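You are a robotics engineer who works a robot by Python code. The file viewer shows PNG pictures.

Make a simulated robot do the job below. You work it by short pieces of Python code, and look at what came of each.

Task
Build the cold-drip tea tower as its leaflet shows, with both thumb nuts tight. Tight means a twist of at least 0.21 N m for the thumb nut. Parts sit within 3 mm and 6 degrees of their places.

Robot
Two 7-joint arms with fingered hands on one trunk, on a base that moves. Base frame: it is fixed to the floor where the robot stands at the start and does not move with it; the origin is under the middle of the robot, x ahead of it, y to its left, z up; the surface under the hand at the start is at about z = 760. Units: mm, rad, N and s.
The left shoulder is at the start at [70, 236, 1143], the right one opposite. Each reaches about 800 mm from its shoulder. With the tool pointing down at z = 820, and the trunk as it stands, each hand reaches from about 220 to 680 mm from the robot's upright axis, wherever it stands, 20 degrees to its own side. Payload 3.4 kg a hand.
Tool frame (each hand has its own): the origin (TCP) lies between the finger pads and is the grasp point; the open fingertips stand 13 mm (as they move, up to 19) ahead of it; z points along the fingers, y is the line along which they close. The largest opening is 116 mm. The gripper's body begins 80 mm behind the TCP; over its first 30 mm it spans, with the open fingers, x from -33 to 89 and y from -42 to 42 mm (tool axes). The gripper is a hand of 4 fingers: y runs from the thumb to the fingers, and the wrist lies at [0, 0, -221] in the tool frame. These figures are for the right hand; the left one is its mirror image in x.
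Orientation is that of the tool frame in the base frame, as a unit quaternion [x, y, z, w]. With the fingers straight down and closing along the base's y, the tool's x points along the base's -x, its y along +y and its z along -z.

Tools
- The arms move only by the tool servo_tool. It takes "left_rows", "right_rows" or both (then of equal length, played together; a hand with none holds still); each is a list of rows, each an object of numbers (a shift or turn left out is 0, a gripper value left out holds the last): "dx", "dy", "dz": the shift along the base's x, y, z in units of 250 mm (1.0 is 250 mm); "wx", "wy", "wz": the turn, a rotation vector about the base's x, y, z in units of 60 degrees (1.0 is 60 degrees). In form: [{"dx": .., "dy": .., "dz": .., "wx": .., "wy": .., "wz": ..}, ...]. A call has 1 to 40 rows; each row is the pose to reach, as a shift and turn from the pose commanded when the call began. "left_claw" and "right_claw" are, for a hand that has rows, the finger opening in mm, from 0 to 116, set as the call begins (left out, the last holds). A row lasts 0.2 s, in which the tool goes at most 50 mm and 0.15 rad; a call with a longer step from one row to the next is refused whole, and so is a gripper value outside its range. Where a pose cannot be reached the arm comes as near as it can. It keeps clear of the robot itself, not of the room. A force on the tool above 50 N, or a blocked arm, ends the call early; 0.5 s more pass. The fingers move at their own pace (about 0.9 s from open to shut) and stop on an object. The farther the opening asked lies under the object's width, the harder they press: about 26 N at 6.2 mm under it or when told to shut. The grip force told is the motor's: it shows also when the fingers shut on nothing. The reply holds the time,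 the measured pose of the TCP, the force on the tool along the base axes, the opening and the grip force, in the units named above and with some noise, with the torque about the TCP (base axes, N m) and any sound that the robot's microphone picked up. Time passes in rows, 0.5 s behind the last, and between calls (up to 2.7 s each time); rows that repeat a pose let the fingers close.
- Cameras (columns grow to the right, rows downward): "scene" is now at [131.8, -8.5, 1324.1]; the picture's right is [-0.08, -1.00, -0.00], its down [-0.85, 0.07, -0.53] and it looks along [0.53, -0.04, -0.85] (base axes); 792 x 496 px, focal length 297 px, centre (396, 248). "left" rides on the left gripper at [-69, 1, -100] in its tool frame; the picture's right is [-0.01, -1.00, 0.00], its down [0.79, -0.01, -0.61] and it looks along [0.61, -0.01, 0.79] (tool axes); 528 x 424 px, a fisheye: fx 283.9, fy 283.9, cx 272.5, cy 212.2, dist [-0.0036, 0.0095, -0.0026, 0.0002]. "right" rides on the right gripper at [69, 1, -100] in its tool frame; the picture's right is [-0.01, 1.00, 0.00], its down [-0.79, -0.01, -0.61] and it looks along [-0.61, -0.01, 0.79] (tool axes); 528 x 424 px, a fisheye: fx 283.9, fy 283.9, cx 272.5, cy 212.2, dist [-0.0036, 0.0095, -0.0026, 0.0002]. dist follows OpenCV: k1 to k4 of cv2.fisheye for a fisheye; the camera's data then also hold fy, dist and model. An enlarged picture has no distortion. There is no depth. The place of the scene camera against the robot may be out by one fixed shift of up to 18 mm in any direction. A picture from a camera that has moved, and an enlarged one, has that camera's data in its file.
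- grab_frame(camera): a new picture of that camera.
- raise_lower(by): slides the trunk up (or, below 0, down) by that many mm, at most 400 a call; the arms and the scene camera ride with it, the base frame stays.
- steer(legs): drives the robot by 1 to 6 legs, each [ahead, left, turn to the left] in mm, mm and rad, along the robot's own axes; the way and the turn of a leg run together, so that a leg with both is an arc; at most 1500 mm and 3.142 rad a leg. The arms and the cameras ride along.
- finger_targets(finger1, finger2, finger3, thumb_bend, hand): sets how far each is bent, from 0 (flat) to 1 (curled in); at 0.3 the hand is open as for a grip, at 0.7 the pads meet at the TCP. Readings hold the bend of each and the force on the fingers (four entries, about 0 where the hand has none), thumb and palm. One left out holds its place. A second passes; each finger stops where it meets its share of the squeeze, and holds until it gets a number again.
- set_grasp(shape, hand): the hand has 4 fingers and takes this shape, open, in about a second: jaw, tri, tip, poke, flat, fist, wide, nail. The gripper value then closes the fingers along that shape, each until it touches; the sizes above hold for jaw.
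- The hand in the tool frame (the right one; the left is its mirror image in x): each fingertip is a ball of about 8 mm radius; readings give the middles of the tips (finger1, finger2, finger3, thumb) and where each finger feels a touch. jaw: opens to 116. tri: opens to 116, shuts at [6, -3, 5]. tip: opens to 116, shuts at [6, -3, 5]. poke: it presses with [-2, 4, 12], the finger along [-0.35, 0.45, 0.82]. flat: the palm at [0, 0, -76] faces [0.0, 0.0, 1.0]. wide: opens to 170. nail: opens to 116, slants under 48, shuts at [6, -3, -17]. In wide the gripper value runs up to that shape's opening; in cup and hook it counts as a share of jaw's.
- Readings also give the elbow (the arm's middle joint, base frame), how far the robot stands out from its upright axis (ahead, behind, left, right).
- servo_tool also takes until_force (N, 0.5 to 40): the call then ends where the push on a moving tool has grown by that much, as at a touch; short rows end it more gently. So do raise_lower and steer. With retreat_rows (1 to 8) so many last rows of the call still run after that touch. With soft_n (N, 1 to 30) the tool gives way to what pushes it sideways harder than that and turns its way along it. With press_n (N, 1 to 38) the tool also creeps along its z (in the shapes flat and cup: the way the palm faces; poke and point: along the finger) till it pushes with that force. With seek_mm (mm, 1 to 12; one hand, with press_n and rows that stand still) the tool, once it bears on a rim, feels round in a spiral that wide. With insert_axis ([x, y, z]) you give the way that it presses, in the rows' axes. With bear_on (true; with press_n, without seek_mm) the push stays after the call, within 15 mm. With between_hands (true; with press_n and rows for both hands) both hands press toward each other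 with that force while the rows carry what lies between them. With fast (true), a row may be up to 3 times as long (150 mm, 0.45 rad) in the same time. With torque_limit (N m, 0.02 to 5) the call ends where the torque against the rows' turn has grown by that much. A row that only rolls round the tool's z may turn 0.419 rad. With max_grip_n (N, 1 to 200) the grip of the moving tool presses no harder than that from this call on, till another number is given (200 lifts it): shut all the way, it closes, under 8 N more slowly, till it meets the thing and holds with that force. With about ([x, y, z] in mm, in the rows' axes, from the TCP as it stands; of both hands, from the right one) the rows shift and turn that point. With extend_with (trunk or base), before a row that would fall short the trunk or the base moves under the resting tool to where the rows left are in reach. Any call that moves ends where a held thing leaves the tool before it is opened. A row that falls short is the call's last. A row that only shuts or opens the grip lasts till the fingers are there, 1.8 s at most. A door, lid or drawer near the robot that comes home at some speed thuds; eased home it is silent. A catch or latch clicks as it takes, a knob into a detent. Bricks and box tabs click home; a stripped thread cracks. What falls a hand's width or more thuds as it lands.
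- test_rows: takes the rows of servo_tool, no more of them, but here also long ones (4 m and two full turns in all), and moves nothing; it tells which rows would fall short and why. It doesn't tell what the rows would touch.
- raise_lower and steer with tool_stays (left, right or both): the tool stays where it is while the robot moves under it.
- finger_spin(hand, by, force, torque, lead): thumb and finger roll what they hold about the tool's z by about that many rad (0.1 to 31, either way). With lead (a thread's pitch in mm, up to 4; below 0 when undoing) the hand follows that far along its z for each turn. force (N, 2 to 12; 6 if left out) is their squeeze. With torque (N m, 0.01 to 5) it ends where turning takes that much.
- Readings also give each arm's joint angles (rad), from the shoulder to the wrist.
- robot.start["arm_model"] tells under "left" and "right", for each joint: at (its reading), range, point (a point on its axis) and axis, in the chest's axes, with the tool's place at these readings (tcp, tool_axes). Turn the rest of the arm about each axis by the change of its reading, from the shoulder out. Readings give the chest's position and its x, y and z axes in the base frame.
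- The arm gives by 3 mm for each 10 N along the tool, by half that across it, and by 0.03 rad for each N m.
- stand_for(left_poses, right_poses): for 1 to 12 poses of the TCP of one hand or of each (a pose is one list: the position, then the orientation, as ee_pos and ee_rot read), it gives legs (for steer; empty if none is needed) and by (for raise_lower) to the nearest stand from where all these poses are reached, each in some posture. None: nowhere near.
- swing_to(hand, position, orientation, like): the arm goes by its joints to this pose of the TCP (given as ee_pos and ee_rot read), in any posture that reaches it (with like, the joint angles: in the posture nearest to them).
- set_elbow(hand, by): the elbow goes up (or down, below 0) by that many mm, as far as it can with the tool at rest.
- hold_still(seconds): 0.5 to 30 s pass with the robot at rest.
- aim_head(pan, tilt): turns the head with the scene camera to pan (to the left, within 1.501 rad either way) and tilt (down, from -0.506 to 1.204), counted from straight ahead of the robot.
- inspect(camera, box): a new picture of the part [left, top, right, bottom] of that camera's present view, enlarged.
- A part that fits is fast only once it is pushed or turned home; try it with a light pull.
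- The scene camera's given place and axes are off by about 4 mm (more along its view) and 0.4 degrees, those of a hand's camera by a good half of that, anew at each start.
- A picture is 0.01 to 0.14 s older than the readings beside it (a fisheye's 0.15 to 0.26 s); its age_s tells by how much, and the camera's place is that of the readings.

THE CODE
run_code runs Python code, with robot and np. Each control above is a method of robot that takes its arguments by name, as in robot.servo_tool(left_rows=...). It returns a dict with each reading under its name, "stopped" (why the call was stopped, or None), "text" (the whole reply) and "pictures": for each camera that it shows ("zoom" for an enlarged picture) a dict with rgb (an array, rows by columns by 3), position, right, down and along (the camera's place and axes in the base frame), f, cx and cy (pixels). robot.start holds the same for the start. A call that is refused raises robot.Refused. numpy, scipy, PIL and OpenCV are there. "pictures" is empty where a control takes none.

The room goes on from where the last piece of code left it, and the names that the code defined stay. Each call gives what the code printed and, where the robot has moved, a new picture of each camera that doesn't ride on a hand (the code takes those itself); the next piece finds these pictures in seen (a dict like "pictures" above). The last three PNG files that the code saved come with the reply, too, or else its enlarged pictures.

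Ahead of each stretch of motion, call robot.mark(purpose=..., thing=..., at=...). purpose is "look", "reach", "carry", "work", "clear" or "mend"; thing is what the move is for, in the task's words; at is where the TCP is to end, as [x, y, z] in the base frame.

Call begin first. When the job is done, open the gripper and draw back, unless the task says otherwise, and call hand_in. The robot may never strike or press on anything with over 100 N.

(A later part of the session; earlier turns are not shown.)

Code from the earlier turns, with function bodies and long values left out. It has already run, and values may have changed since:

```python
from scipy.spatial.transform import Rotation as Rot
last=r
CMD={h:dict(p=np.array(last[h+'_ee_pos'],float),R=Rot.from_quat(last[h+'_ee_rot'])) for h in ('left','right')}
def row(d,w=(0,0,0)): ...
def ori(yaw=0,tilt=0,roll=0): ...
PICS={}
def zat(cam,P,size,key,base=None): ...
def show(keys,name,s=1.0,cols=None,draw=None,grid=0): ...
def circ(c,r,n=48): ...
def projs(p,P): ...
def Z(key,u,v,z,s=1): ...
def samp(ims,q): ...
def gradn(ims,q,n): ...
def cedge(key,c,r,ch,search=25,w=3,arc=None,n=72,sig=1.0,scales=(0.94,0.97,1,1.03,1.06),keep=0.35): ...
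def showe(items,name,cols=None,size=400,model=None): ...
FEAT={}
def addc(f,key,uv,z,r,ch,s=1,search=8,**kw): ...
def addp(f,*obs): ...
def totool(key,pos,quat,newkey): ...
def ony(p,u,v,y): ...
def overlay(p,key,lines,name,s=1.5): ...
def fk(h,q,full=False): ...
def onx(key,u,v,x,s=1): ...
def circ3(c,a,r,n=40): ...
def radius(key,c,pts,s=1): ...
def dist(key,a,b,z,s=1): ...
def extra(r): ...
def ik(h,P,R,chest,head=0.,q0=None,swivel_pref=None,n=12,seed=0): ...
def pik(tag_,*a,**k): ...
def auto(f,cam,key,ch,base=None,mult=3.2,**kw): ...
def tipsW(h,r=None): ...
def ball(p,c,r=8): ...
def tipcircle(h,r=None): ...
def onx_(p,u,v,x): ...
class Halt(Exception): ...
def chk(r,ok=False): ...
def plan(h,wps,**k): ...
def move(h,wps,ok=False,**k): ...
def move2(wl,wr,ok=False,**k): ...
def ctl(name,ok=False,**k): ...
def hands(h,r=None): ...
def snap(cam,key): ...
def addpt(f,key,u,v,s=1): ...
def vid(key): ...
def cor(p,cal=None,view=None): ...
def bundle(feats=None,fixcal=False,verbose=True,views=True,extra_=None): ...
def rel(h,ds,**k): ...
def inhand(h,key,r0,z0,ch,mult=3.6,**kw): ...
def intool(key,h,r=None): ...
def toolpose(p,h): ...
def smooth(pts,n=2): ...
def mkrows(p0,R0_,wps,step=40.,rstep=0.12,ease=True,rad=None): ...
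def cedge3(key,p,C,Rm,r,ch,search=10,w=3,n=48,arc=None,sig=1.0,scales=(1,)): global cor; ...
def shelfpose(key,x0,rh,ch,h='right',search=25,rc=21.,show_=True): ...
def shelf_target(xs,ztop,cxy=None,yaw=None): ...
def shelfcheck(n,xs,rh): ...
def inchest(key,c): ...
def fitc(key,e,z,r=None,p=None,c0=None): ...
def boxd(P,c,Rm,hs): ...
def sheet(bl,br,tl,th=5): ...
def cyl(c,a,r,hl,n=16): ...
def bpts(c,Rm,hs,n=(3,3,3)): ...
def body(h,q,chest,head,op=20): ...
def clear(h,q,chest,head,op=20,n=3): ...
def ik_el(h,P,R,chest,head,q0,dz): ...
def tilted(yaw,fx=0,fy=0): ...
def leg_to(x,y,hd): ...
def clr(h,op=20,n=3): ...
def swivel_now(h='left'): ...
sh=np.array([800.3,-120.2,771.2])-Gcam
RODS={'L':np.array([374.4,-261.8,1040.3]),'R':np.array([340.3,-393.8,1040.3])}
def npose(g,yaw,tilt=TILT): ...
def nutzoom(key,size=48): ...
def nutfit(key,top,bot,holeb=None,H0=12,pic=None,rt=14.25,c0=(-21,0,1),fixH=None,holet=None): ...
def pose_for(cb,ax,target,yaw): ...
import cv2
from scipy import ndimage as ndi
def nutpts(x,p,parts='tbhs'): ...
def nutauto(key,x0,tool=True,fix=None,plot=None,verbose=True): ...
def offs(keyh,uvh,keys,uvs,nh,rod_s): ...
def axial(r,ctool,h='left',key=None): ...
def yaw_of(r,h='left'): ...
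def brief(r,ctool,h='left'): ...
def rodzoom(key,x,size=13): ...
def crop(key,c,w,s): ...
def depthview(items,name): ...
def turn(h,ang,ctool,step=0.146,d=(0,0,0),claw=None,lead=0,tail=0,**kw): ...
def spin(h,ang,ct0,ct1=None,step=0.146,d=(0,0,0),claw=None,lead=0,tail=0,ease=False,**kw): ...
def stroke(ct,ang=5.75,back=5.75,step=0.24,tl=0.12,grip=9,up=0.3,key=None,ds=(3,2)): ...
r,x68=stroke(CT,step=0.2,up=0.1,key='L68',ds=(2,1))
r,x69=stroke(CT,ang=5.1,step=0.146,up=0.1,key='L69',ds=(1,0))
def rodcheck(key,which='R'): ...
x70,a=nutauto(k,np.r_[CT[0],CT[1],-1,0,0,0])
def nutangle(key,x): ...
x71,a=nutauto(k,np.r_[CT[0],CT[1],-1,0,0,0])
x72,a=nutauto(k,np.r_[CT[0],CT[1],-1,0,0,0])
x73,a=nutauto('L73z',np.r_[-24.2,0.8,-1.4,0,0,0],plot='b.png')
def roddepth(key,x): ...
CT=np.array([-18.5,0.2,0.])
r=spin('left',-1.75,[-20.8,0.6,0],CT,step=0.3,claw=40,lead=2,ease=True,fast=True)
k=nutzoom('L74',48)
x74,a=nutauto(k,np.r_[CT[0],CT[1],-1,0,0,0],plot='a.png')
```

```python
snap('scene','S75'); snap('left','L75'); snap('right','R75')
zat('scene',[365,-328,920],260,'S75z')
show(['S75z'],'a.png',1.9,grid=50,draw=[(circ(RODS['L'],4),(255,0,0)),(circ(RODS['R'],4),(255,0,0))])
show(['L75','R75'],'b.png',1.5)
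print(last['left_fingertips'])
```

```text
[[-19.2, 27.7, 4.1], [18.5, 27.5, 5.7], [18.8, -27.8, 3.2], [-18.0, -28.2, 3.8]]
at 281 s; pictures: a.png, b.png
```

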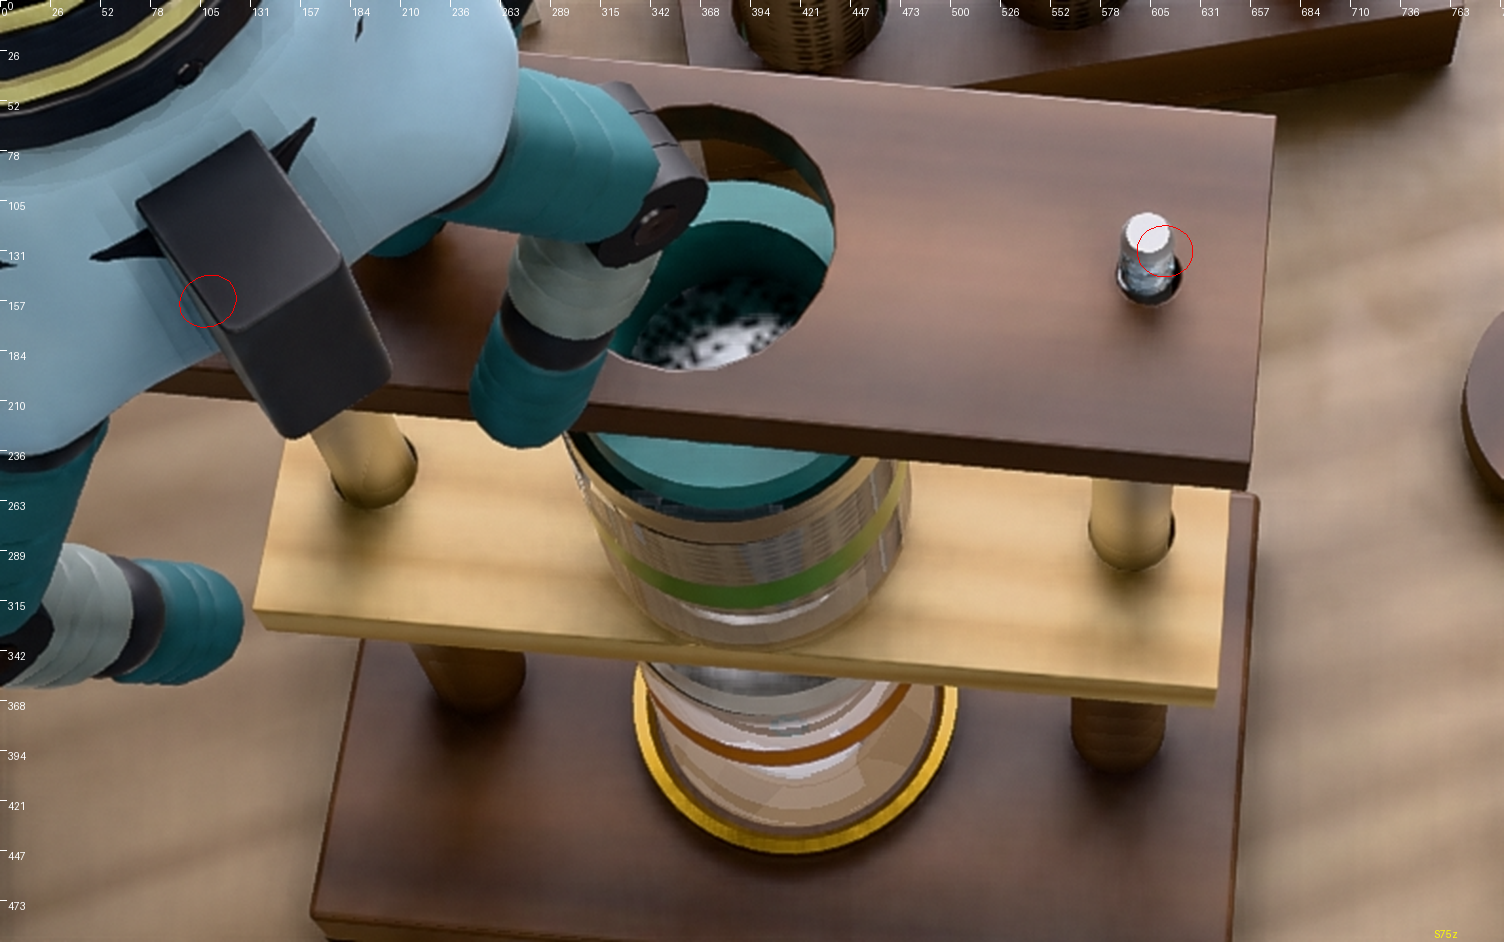

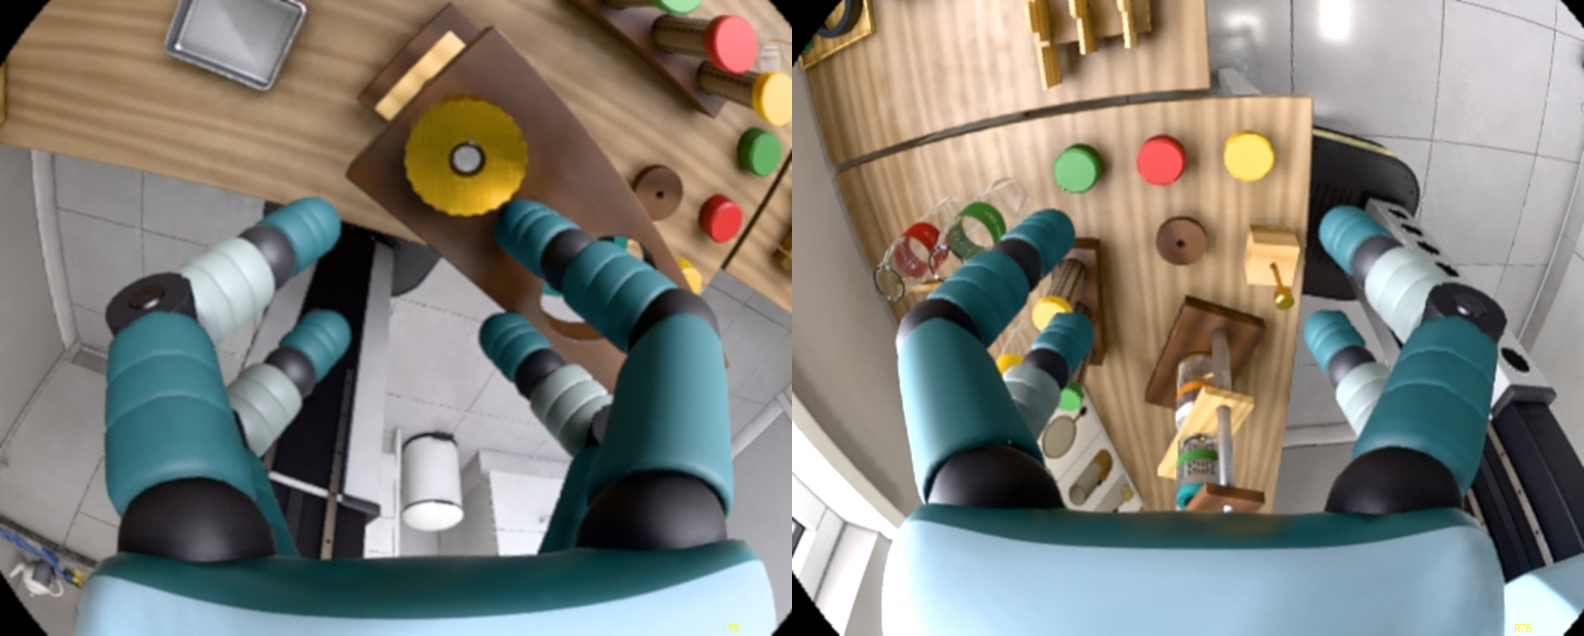

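```python
print([l for l in r['text'].split('\n') if not l.startswith(('left_','right_'))])
tp,Rc=toolpose(PICS['L73z'],'left'); print('nut at L73 by cam',tp+Rc@x73[:3])
tp,Rc=toolpose(PICS['L72z'],'left'); print('nut at L72 by cam',tp+Rc@x72[:3])
p=PICS['L75']; tp,Rc=toolpose(p,'left'); zat('left',tp+Rc@np.array([-35,-10,0.]),48,'L75z')
x75,a=nutauto('L75z',np.r_[-35.5,-9.7,-1.3,0,0,0],plot='a.png'); print('nut by cam',tp+Rc@x75[:3],'axis',Rc@a,nutangle('L75z',x75))
zat('scene',RODS['R']+[3,2,0],40,'S75r'); e=cedge('S75r',RODS['R']+[3,2,0],2.9,'lum',search=25); print(fitc('S75r',e,1040.3,None))
zat('right',[362,-328,900],330,'R75z'); show(['R75z'],'b.png',2.2,grid=50)
```

```text
['time: 281.4', "left joints allow a turn about the tool's z of: [3.491, -2.269]", 'trunk travel left (down, up): [-809.0, 131.0]', 'robot x, y, heading: [39.0, -282.0, -0.211]', 'stands out: [467.0, 263.0, 438.0, 567.0]', 'chest position: [39.3, -283.5, 1299.6]', 'chest axes: [[0.9785, -0.2063, -0.0022], [0.2063, 0.9785, 0.0009], [0.002, -0.0013, 1.0]]', 'head pan, tilt: [-0.101, 1.1]']
nut at L73 by cam [ 378.17 -261.49 1043.28]
nut at L72 by cam [ 374.63 -260.85 1043.02]
L75z top [-37.51, -10.1, -1.22] tilt x,y [0.4, 0.0] phase 11.7
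nut by cam [ 397.87 -266.69 1043.01] axis [-0.  0. -1.] 7.185839512835116
(array([ 343.63, -392.52, 1040.3 ,    3.01]), 0.03)
at 281 s; pictures: a.png, b.png
```

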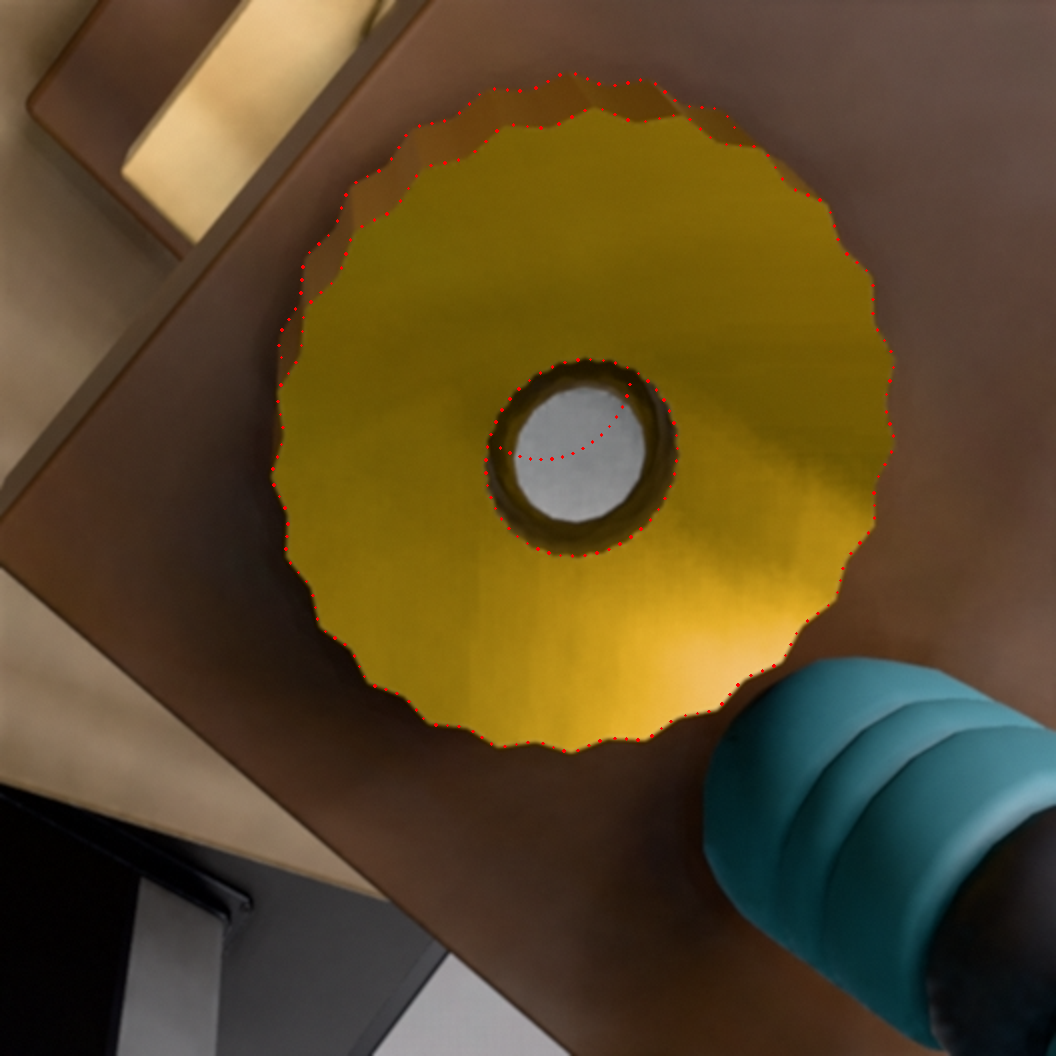

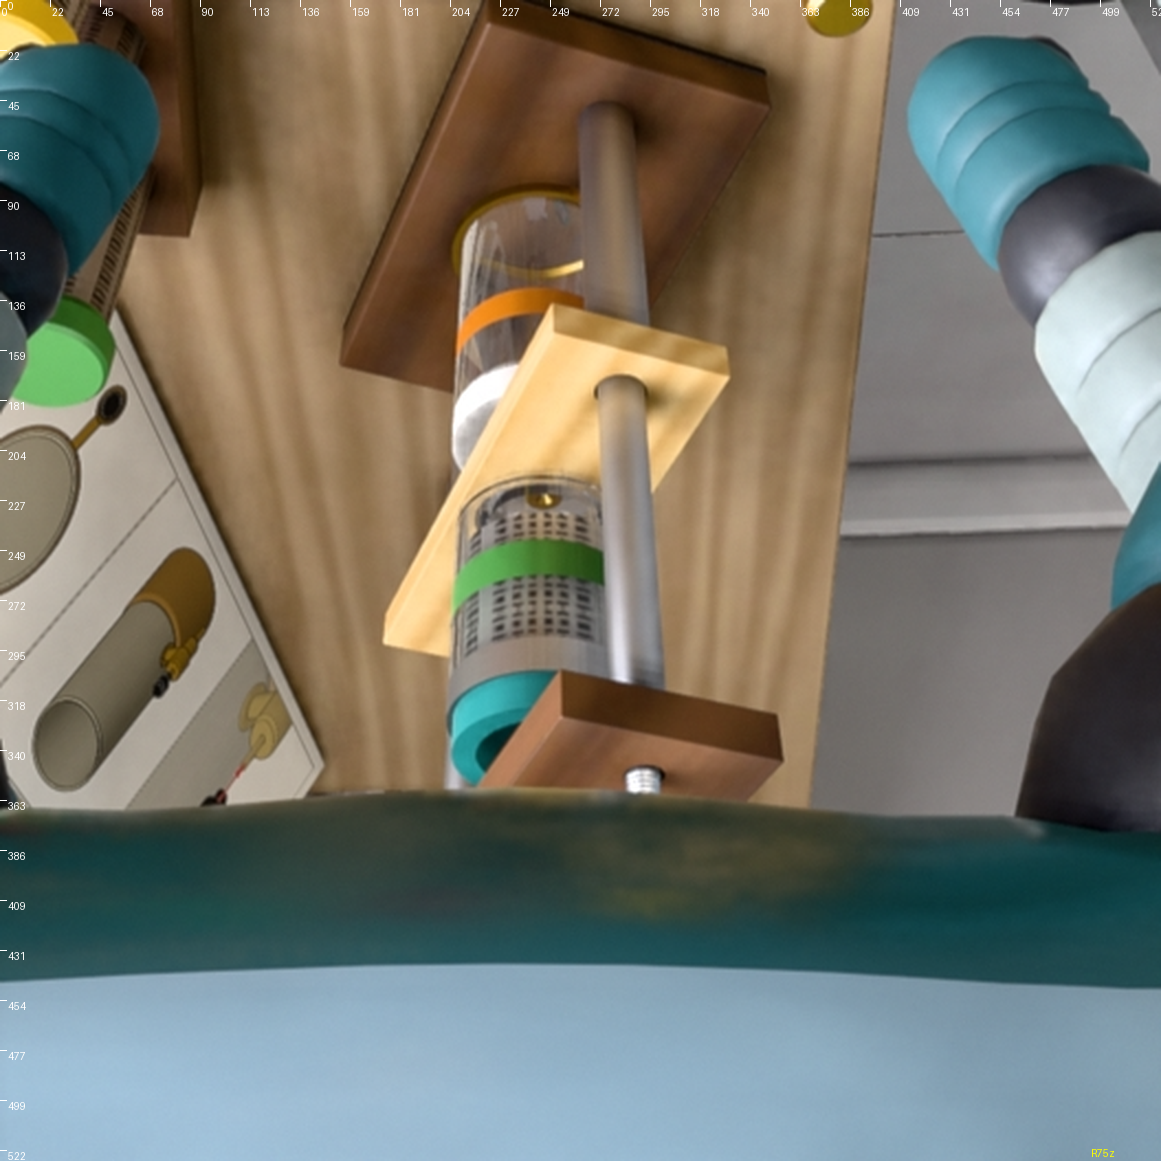

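```python
np.set_printoptions(precision=1,suppress=True)
for n,uv in [('farR',(1275,116)),('nearR',(1251,463)),('far mid',(520,53)),('near mid',(600,406)),('near left',(200,367))]:
    print(n,Z('S75z',uv[0]/1.9,uv[1]/1.9,1026))
RODS['R']=np.array([343.6,-392.5,1040.3]); RODS['L']=np.array([395.6,-267.0,1040.3])
u=(RODS['L']-RODS['R']); u/=np.linalg.norm(u); v=np.array([u[1],-u[0],0]); print(u,v,np.degrees(np.arctan2(u[1],u[0])))
for n,uv in [('farR',(1275,116)),('nearR',(1251,463)),('far mid',(520,53)),('near mid',(600,406))]:
    d=Z('S75z',uv[0]/1.9,uv[1]/1.9,1026)-RODS['R']; print(n,round(d@u,1),round(d@v,1))
c=Z('S75z',1251/1.9,463/1.9,1026)
for zz in (1016,1015,1014,1013): print(zz,Z('S75z',1249/1.9,490/1.9,zz),c)
print({k:FEAT[k] for k in ['dsR','dsC','dsL','shL','shR','ls_c']})
print(CMD['right']['p'],last['right_joint angles'])
```

```text
farR [ 361.9 -419.1 1026. ]
nearR [ 310.8 -397.5 1026. ]
far mid [ 407.  -313.3 1026. ]
near mid [ 347.7 -310.8 1026. ]
near left [ 371.3 -256.9 1026. ]
[0.4 0.9 0. ] [ 0.9 -0.4  0. ] 67.49368826019237
farR -17.6 27.1
nearR -17.1 -28.4
far mid 97.4 28.3
near mid 77.1 -27.5
1016 [ 310.3 -397.5 1016. ] [ 310.8 -397.5 1026. ]
1015 [ 310.6 -397.7 1015. ] [ 310.8 -397.5 1026. ]
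1014 [ 310.9 -397.8 1014. ] [ 310.8 -397.5 1026. ]
1013 [ 311.3 -398.  1013. ] [ 310.8 -397.5 1026. ]
{'dsR': array([ 771.8, -502.9,  784.5,   -0. ]), 'dsC': array([ 770. , -434.7,  785.1,    0. ]), 'dsL': array([ 770.9, -367.1,  783.1,   -0. ]), 'shL': array([ 374.5, -262. , 1014.2,    0. ]), 'shR': array([ 342. , -394.8, 1012.7,    0. ]), 'ls_c': array([ 357.7, -327.4,  912. ,   21.3])}
[ 356.8 -667.4 1102.4] [1.358, 1.361, -1.265, 2.124, -1.555, 1.674, 0.579]
at 281 s; pictures: none, as the robot has not moved
```

```python
RR=Rot.from_rotvec(v*np.radians(4))*ori(67.5)
PRg=RODS['R']+10*u-0.5*v; PRg[2]=1024.5
print(PRg,RR.apply([0,0,-221])+PRg)
robot.mark(purpose='reach',thing='dark shelf, to steady the tower',at=[float(x) for x in PRg.round(1)])
move('right',[(np.array([345,-450,1085.]),Rot.from_rotvec(v*np.radians(4))*ori(72)),(PRg+[0,0,34],RR)],claw=80,step=40,max_grip_n=12)
snap('right','R76'); snap('scene','S76'); zat('scene',PRg+[0,0,10],150,'S76z')
tp,Rc=toolpose(PICS['R76'],'right'); print(tp)
sh=[RODS['R']+a*u+b*v for a,b in [(150,28),(-17.3,27.3),(-17.3,-28.4),(150,-27.5)]]
E=np.concatenate([np.linspace(sh[i],sh[i+1],30) for i in range(3)]); E[:,2]=1026
show(['R76'],'a.png',2,grid=50,draw=[(E,(255,0,0)),(circ(RODS['R'],3),(0,255,0))])
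```

```text
[ 347.  -383.1 1024.5] [ 341.1 -397.3 1245. ]
Traceback (most recent call last):
  File "code154", line 5, in <module>
    move('right',[(np.array([345,-450,1085.]),Rot.from_rotvec(v*np.radians(4))*ori(72)),(PRg+[0,0,34],RR)],claw=80,step=40,max_grip_n=12)
    ~~~~^^^^^^^^^^^^^^^^^^^^^^^^^^^^^^^^^^^^^^^^^^^^^^^^^^^^^^^^^^^^^^^^^^^^^^^^^^^^^^^^^^^^^^^^^^^^^^^^^^^^^^^^^^^^^^^^^^^^^^^^^^^^^^^^^
  File "code39", line 12, in move
    plan(h,wps,**k); return chk(_move(h,wps,**k),ok)
                                ~~~~~^^^^^^^^^^^
  File "code7", line 38, in move
    if not quiet: brief(r,(h,))
                  ~~~~~^^^^^^^^
  File "code136", line 22, in brief
    print('t',r['time'],r['stopped'],'| yaw',round(yaw_of(r,h),1),'nut pt',(np.array(r[h+'_ee_pos'])+R.apply(ctool)).round(1),'F',r.get(h+'_mean force',r[h+'_wrist_force']),'T',r[h+'_torque'],'axial',round(axial(r,ctool,h),3),'ff',r[h+'_finger forces'],'w',r[h+'_grip_width'],'q7',r[h+'_joint angles'][6],[v for k,v in r.items() if 'sound' in k or 'heard' in k or 'micro' in k])
                                                                                                     ~~~~~~~^^^^^^^
ValueError: Expected input of shape (3,) or (P, 3), got (1,).
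at 284 s; pictures: scene
```

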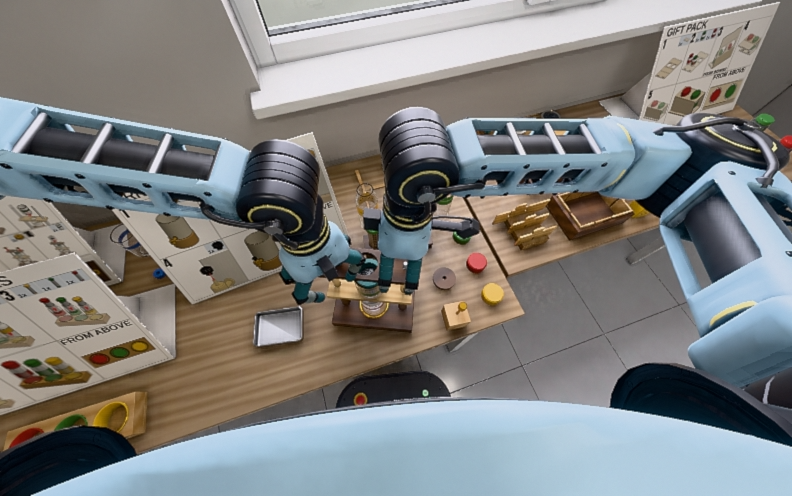

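```python
nbrief=brief
def brief(r,hs=('left','right'),h='left'):
    if len(hs)==3 and not isinstance(hs[0],str): return nbrief(r,hs,h)
    print('t',r['time'],'stopped:',r['stopped'])
    for h_ in hs:
        print(' ',h_,'pos',r[h_+'_ee_pos'],'rot',r[h_+'_ee_rot'],'F',r.get(h_+'_mean force',r[h_+'_wrist_force']),'T',r[h_+'_torque'],'w',r[h_+'_grip_width'],'ff',r[h_+'_finger forces'],'elbow',r[h_+'_elbow'])
    print('  base',r['robot x, y, heading'],'chest',r['chest position'])
    for l in r['text'].split('\n'):
        if not l.startswith(('left_','right_','time','trunk travel','robot x','stands out','chest','head pan')): print('   >',l)
print(last['time'],last['stopped'],last['right_ee_pos'],CMD['right']['p'],CMD['left']['p'],last['left_ee_pos'])
snap('right','R76'); snap('scene','S76'); zat('scene',PRg+[0,0,10],150,'S76z')
tp,Rc=toolpose(PICS['R76'],'right'); print(tp)
sh=[RODS['R']+a*u+b*v for a,b in [(150,28),(-17.3,27.3),(-17.3,-28.4),(150,-27.5)]]
E=np.concatenate([np.linspace(sh[i],sh[i+1],30) for i in range(3)]); E[:,2]=1026
zat('right',RODS['R']+[0,0,-10],120,'R76z')
show(['R76','R76z'],'a.png',1.5,grid=50,draw=[(E,(255,0,0)),(circ(RODS['R'],3),(0,255,0))])
```

```text
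283.8 None [349.4, -383.1, 1056.4] [ 347.  -383.1 1058.5] [ 359.4 -269.  1041.3] [358.2, -269.1, 1040.9]
[ 349.4 -382.5 1056.5]
at 284 s; pictures: a.png
```

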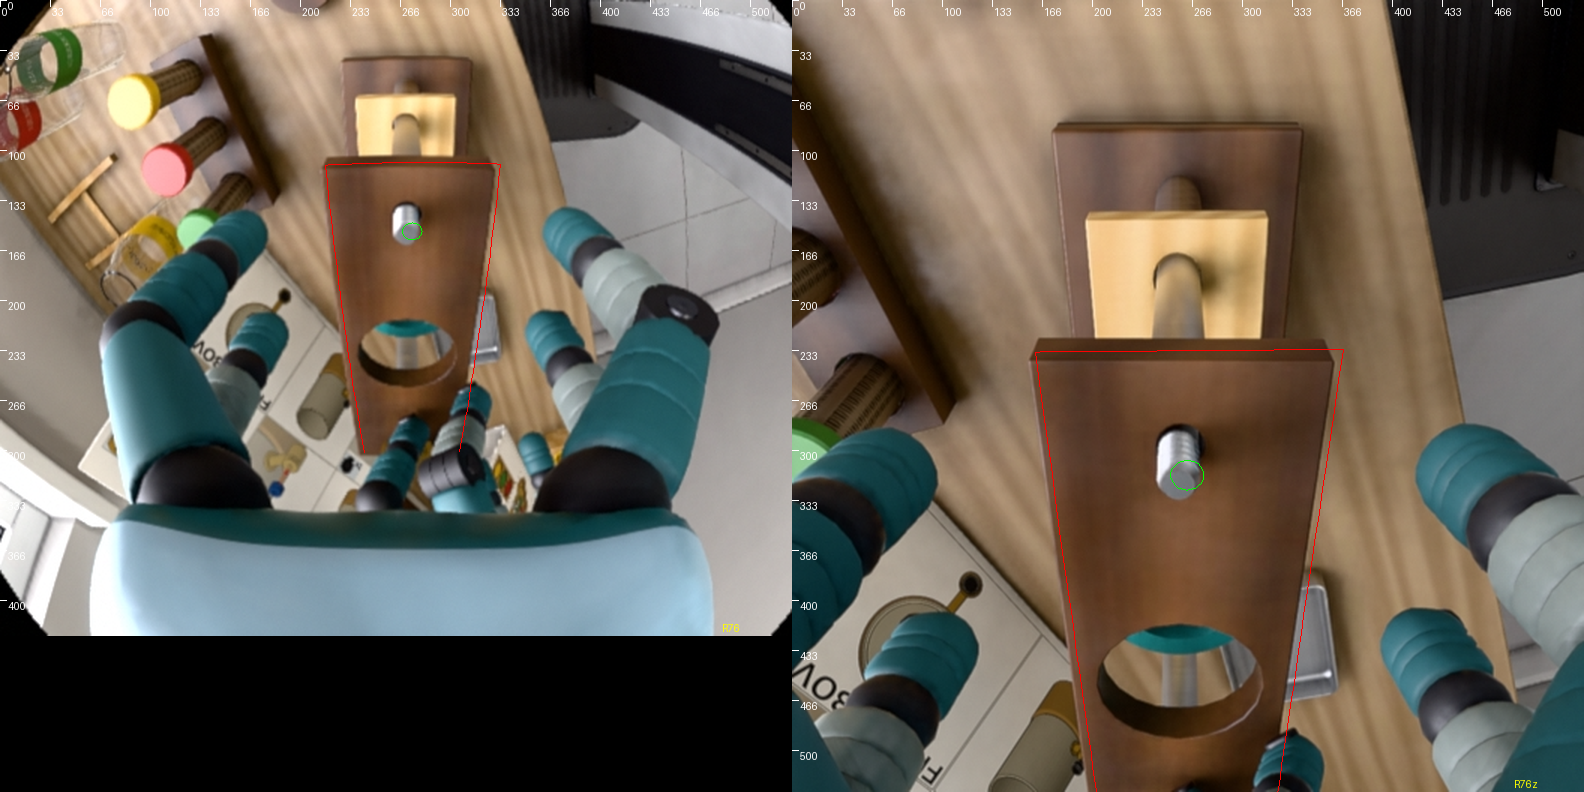

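```python
def shelf_in_tool(key,uvs,h,x0=792,s=1.5,z=1026):
    tp,Rc=toolpose(PICS[key],h); out=[]
    for (a,b) in uvs:
        P=Z(key,(a-x0)/s,b/s,z); out.append(Rc.T@(P-tp))
    return np.array(out)
Q=shelf_in_tool('R76z',[(1032,360),(1334,361),(1089,780),(1291,680)],'right'); print(Q)
print('mid y',(Q[0,1]+Q[1,1])/2,(Q[2,1]+Q[3,1])/2,'width',abs(Q[0,1]-Q[1,1]),abs(Q[2,1]-Q[3,1]))
print(last['right_fingertips'])
```

```text
[[ 29.3 -26.6  28.4]
 [ 28.5  28.5  28.8]
 [-96.6 -28.2  36.9]
 [-54.7  28.4  34.4]]
mid y 0.9921544796759019 0.10782255090919612 width 55.11374337147312 56.634350421615764
[[18.9, 47.9, 4.9], [-18.5, 48.6, 4.8], [-19.6, -48.0, 5.0], [18.9, -47.8, 5.2]]
at 284 s; pictures: none, as the robot has not moved
```

```python
rel('right',[-0.7*v+[0,0,-16],-0.7*v+[0,0,-31.5]],step=5,until_force=4,claw=70)
snap('right','R77'); zat('right',RODS['R']+10*u+[0,0,-14],120,'R77z')
tp,Rc=toolpose(PICS['R77'],'right'); print(tp,last['right_fingertips'])
show(['R77z'],'a.png',2,grid=50,draw=[(E,(255,0,0))])
```

```text
t 285.8 stopped: None
  right pos [348.7, -383.5, 1024.5] rot [-0.555, 0.831, 0.022, 0.027] F [0.4, -1.1, -0.2] T [-0.03, 0.0, -0.03] w 68.8 ff [0.1, 0.0, 0.1, 0.0, 0.1, 0.1] elbow [263.9, -689.6, 1227.7]
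  base [39.0, -282.0, -0.211] chest [39.0, -281.3, 1302.1]
   > right joints allow a turn about the tool's z of: [1.222, -4.712]
   > right joints allow a turn about the tool's z of: [1.222, -4.712]
[ 349.9 -382.7 1024.8] [[19.3, 43.3, 4.2], [-18.3, 42.7, 5.1], [-18.9, -41.9, 5.1], [19.4, -42.3, 4.9]]
at 286 s; pictures: scene, a.png
```

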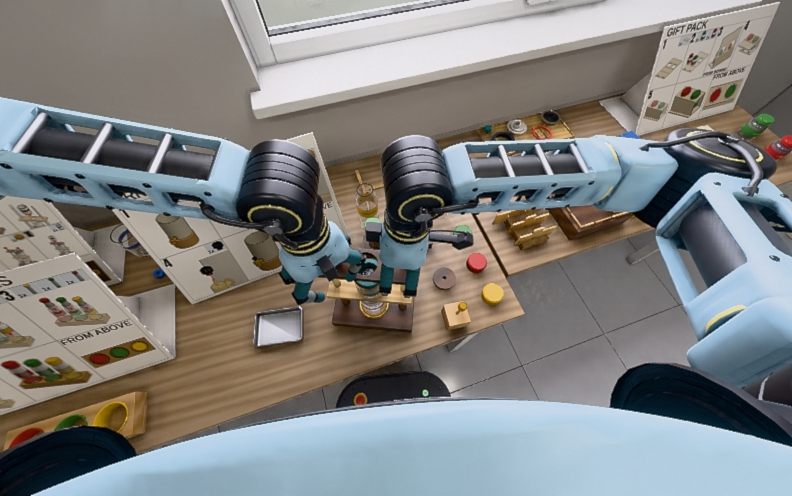

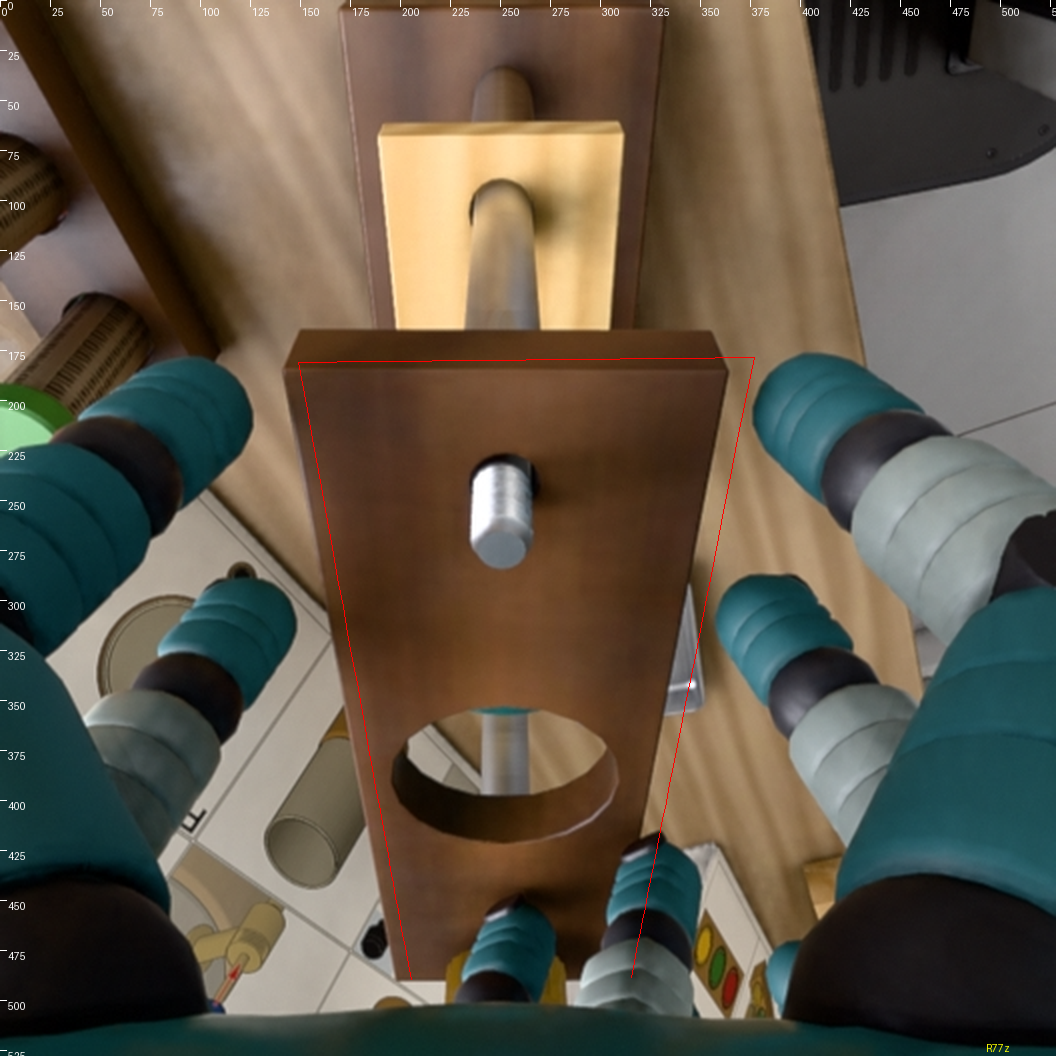

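```python
robot.mark(purpose='work',thing='dark shelf, to steady the tower',at=[float(x) for x in PRg.round(1)])
r=ctl('servo_tool',right_rows=[row([0,0,0],[0,0,0])]*2,right_claw=40,max_grip_n=16)
print(r['right_finger forces'],r['right_mean force'],r.get('right_touch'))
p=snap('left','L78'); tp,Rc=toolpose(p,'left'); zat('left',tp+Rc@np.array([-37,-10,0.]),48,'L78z')
x78,a=nutauto('L78z',x75); print('nut by cam',tp+Rc@x78[:3],'axis',Rc@a,nutangle('L78z',x78))
CT=np.array([-18.8,0.2,0.])
robot.mark(purpose='mend',thing='first thumb nut',at=[float(x) for x in (RODS['L']-19*u+[0,0,1]).round(1)])
ct0=np.r_[x78[:2],0]
# shift first, turning on the way
def spin_to(h,ang,ct0,ct1,n,claw=None,**kw):
    P0=CMD[h]['p'].copy(); R0=CMD[h]['R']; X=P0+R0.apply(ct0); w=[]
    for i in range(1,n+1):
        s=i/n; t=min(1,1.5*s); t=t*t*(3-2*t); R=Rot.from_euler('z',-ang*s)*R0
        w.append((X-R.apply(ct0*(1-t)+ct1*t),R))
    return move(h,w,claw=claw,rstep=0.14,step=10,**kw)
spin_to('left',-np.radians(86-19.3),ct0,CT,9,claw=44,until_force=4)
k=nutzoom('L79',48); x79,a=nutauto(k,np.r_[CT[0],CT[1],-1,0,0,0],plot='a.png'); print('nut angle',nutangle(k,x79),roddepth(k,x79)[0])
```

```text
t 286.9 stopped: None
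  left pos [358.4, -269.1, 1040.8] rot [-0.167, 0.986, 0.002, -0.003] F [-0.16, 0.08, 0.14] T [-0.02, -0.01, 0.02] w 40.5 ff [0.1, 0.1, 0.0, 0.0, 0.1, 0.0] elbow [410.0, 19.3, 1348.6]
  right pos [348.8, -383.4, 1024.0] rot [-0.555, 0.831, 0.022, 0.027] F [0.33, -0.13, 0.3] T [0.03, 0.03, 0.03] w 50.5 ff [13.4, 13.4, 13.6, 0.0, 13.6, 0.0] elbow [263.9, -689.6, 1227.7]
  base [39.0, -282.0, -0.211] chest [39.3, -281.3, 1302.1]
   > right joints allow a turn about the tool's z of: [1.222, -4.712]
   > right joints allow a turn about the tool's z of: [1.222, -4.712]
[13.4, 13.4, 13.6, 0.0, 13.6, 0.0] [0.33, -0.13, 0.3] [[18.5, 29.4, 5.2], [-19.2, 28.5, 5.2], [-19.1, -28.1, 3.0], [18.3, -26.0, 4.4]]
L78z top [-36.4, -10.84, -1.13] tilt x,y [0.5, 0.1] phase 11.7
nut by cam [ 397.9 -266.7 1042.5] axis [-0. -0. -1.] 7.319210280389086
t 290.4 stopped: None
  left pos [393.9, -286.7, 1042.1] rot [-0.683, 0.731, 0.001, -0.003] F [-0.6, -1.3, 0.6] T [0.01, -0.02, -0.01] w 44.3 ff [0.0, 0.1, 0.1, 0.1, 0.1, 0.0] elbow [414.7, 6.2, 1347.1]
  base [39.0, -282.0, -0.211] chest [39.0, -282.6, 1304.2]
   > left joints allow a turn about the tool's z of: [4.538, -1.396]
   > left joints allow a turn about the tool's z of: [4.538, -1.396]
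L79z top [-18.05, -0.07, -0.73] tilt x,y [0.6, -0.7] phase 3.4
nut angle 7.182226580084148 0.8205699510049979
at 290 s; pictures: scene, a.png
```

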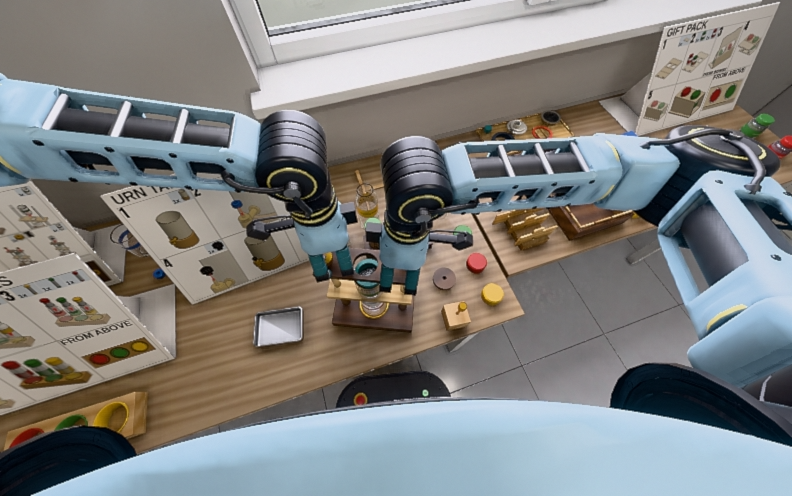

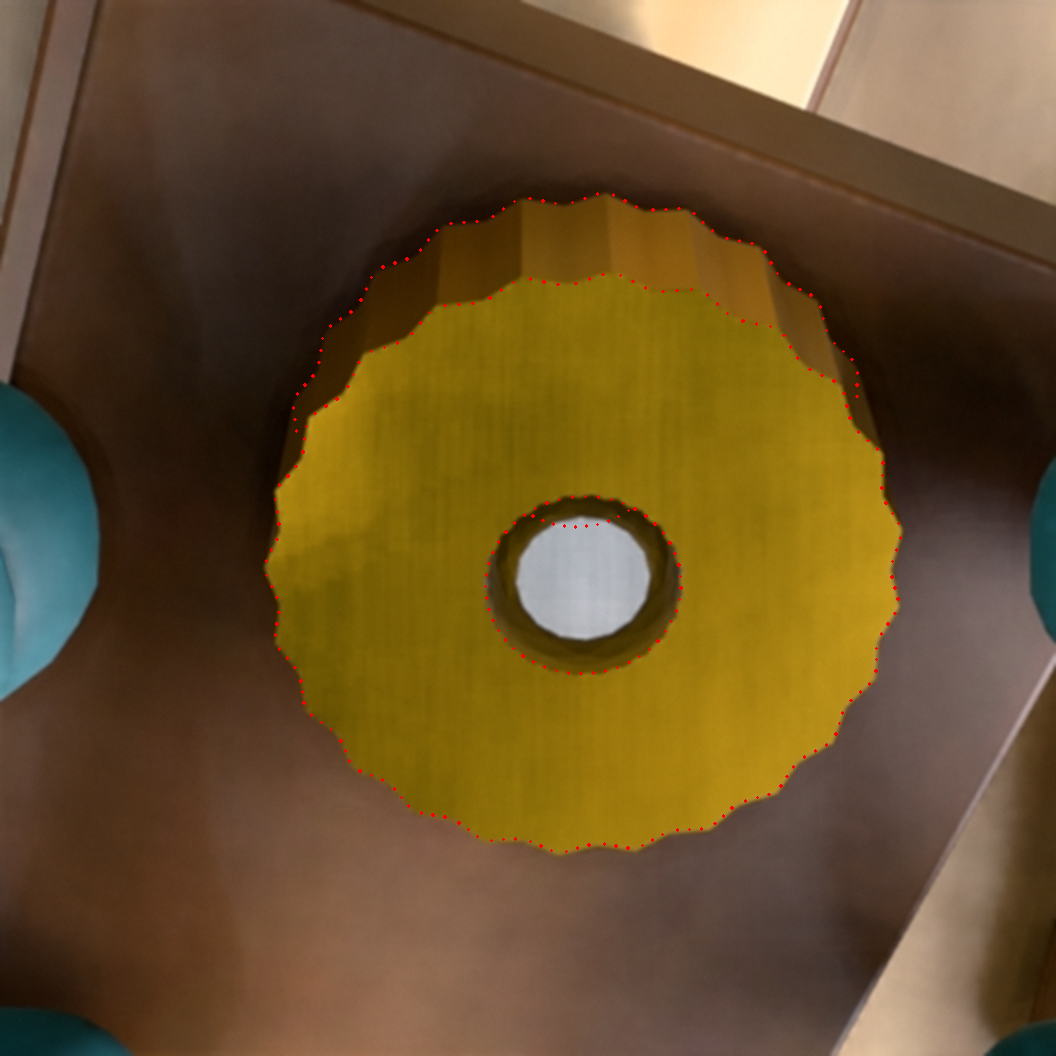

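```python
robot.mark(purpose='work',thing='first thumb nut',at=[float(x) for x in CMD['left']['p'].round(1)])
r=ctl('servo_tool',left_rows=[row([0,0,0],[0,0,0])]*2,left_claw=0,max_grip_n=200)
CT=np.array([-18.1,0,0.]); nbrief(r,CT); print(r['left_fingertips'],r.get('left_touch'))
k=nutzoom('L80',48); x80,a=nutauto(k,x79); print('nut angle',nutangle(k,x80))
```

```text
t 292.3 stopped: None
  left pos [393.9, -286.8, 1042.1] rot [-0.683, 0.731, 0.001, -0.003] F [0.16, -0.05, 0.07] T [-0.01, 0.0, 0.0] w 21.1 ff [0.1, 0.0, 0.1, 0.0, 0.0, 0.0] elbow [414.7, 6.2, 1347.1]
  right pos [348.8, -383.4, 1024.0] rot [-0.555, 0.831, 0.022, 0.027] F [0.44, -0.13, 0.02] T [0.0, -0.01, 0.02] w 50.5 ff [13.6, 13.3, 13.5, 0.1, 13.8, 0.1] elbow [264.6, -691.8, 1229.8]
  base [39.0, -282.0, -0.211] chest [39.0, -282.6, 1304.2]
   > left joints allow a turn about the tool's z of: [4.538, -1.396]
   > left joints allow a turn about the tool's z of: [4.538, -1.396]
t 292.3 None | yaw 86.1 nut pt [ 395.1 -268.7 1042. ] F [0.16, -0.05, 0.07] T [-0.01, 0.0, 0.0] axial 0.003 ff [0.1, 0.0, 0.1, 0.0, 0.0, 0.0] w 21.1 q7 1.676 []
[[-18.8, 20.3, 4.8], [18.9, 6.8, 4.9], [18.7, -19.3, 5.1], [-17.8, -21.8, 4.2]] None
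L80z top [-18.93, 0.03, -1.24] tilt x,y [0.5, -0.1] phase 3.4
nut angle 7.197544140004709
at 292 s; pictures: scene, 742_zoom.png
```

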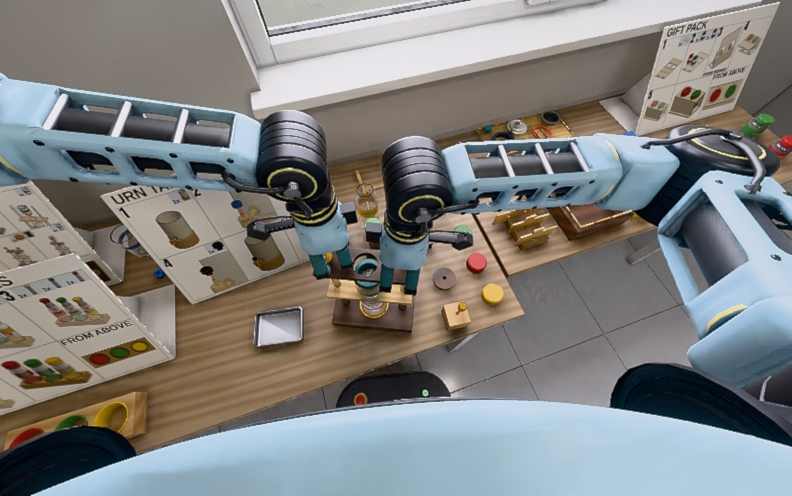

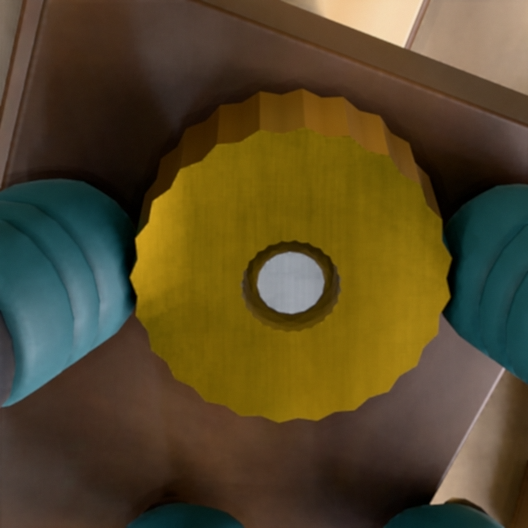

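```python
r=robot.hold_still(seconds=1.0); last.update(r)
nbrief(r,CT); print(r['left_fingertips'],r.get('left_touch'),r['left_gripper_force'],r['left_bend'],r['right_mean force'])
```

```text
t 293.3 None | yaw 86.1 nut pt [ 396.6 -269.1 1041. ] F [0.36, 0.01, 0.59] T [-0.01, -0.06, 0.0] axial 0.006 ff [1.8, 0.0, 0.0, 0.1, 1.8, 0.0] w 15.5 q7 1.676 []
[[-19.5, 21.0, 4.0], [19.1, 4.5, 5.1], [18.6, -7.3, 5.4], [-17.7, -21.9, 3.0]] [[-17.3, 13.0, 4.5], None, None, [-19.1, -14.6, 4.1]] 26.4 [0.62, 0.71, 0.7, 0.61] [0.27, 0.12, -0.02]
at 293 s; pictures: scene
```

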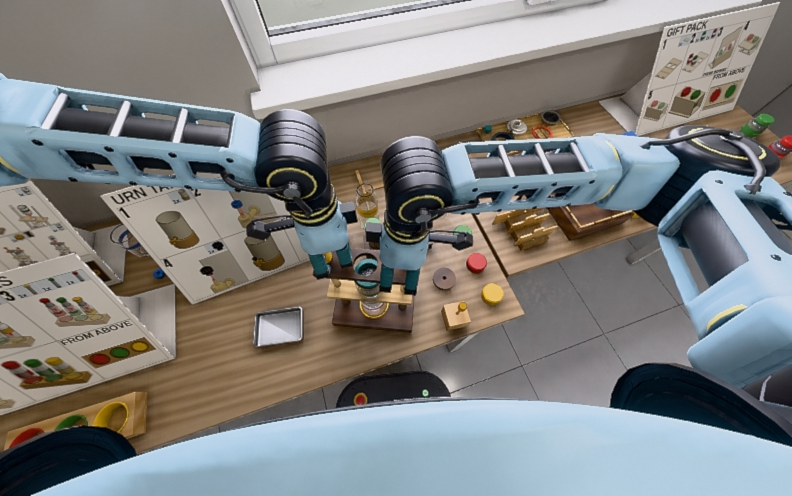

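```python
r=robot.servo_tool(left_rows=[row([0,0,0],[0,0,0])]*3,left_claw=4,max_grip_n=26); last.update(r)
nbrief(r,CT); print(r['left_fingertips'],r.get('left_touch'),r['left_gripper_force'],r['left_bend'],r['right_mean force'],r['right_finger forces'])
```

```text
t 294.0 None | yaw 86.0 nut pt [ 396.9 -267.9 1040.7] F [0.71, 0.12, 0.08] T [-0.01, 0.04, -0.04] axial -0.027 ff [24.4, 0.0, 0.0, 0.0, 25.8, 0.0] w 15.4 q7 1.674 []
[[-18.9, 17.3, 4.2], [18.9, 3.8, 4.4], [19.1, -5.3, 3.2], [-18.3, -19.0, 3.2]] [[-18.2, 12.7, 4.7], None, None, [-18.1, -13.4, 2.8]] 26.0 [0.64, 0.72, 0.71, 0.61] [0.18, -0.15, -0.06] [13.9, 13.6, 13.4, 0.1, 13.7, 0.1]
at 294 s; pictures: scene
```

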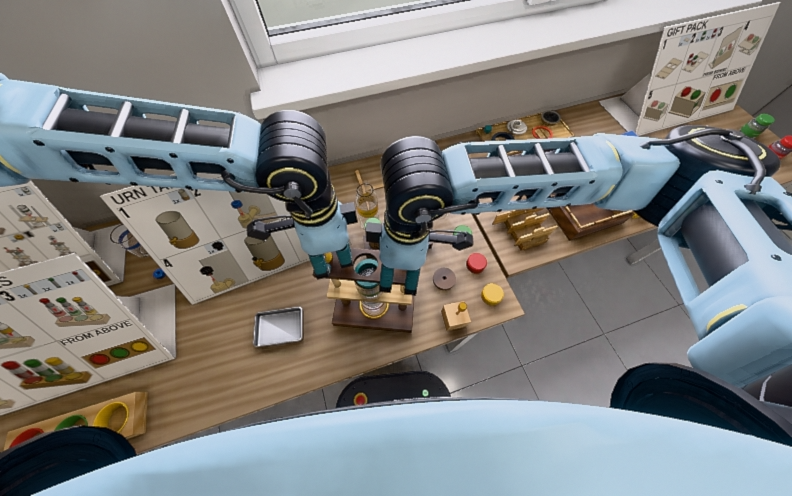

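```python
CT=np.array([-18.6,0,0.])
r=spin('left',0.5,CT,step=0.1,tail=1,torque_limit=0.27)
nbrief(r,CT); print(r['right_wrist_force'],r['right_torque'])
k=nutzoom('L81',48); x81,a=nutauto(k,x80,plot='a.png'); print('nut angle',nutangle(k,x81),roddepth(k,x81)[0])
```

```text
t 295.5 stopped in row 5 (left hand): the torque grew by the amount asked; the commanded pose is now the measured one | yaw 67.6 nut pt [ 396.1 -267.9 1040.4] F [1.5, -0.2, -0.3] T [-0.05, 0.02, 0.19] axial 0.217 ff [25.6, 0.0, 0.0, 0.1, 26.9, 0.0] w 16.1 q7 1.368 []
[-0.1, -0.4, -0.8] [0.01, 0.01, 0.01]
L81z top [-18.32, 0.21, -1.31] tilt x,y [0.6, -0.9] phase 5.4
nut angle 12.759814752795492 0.8010347197612756
at 295 s; pictures: scene, a.png
```

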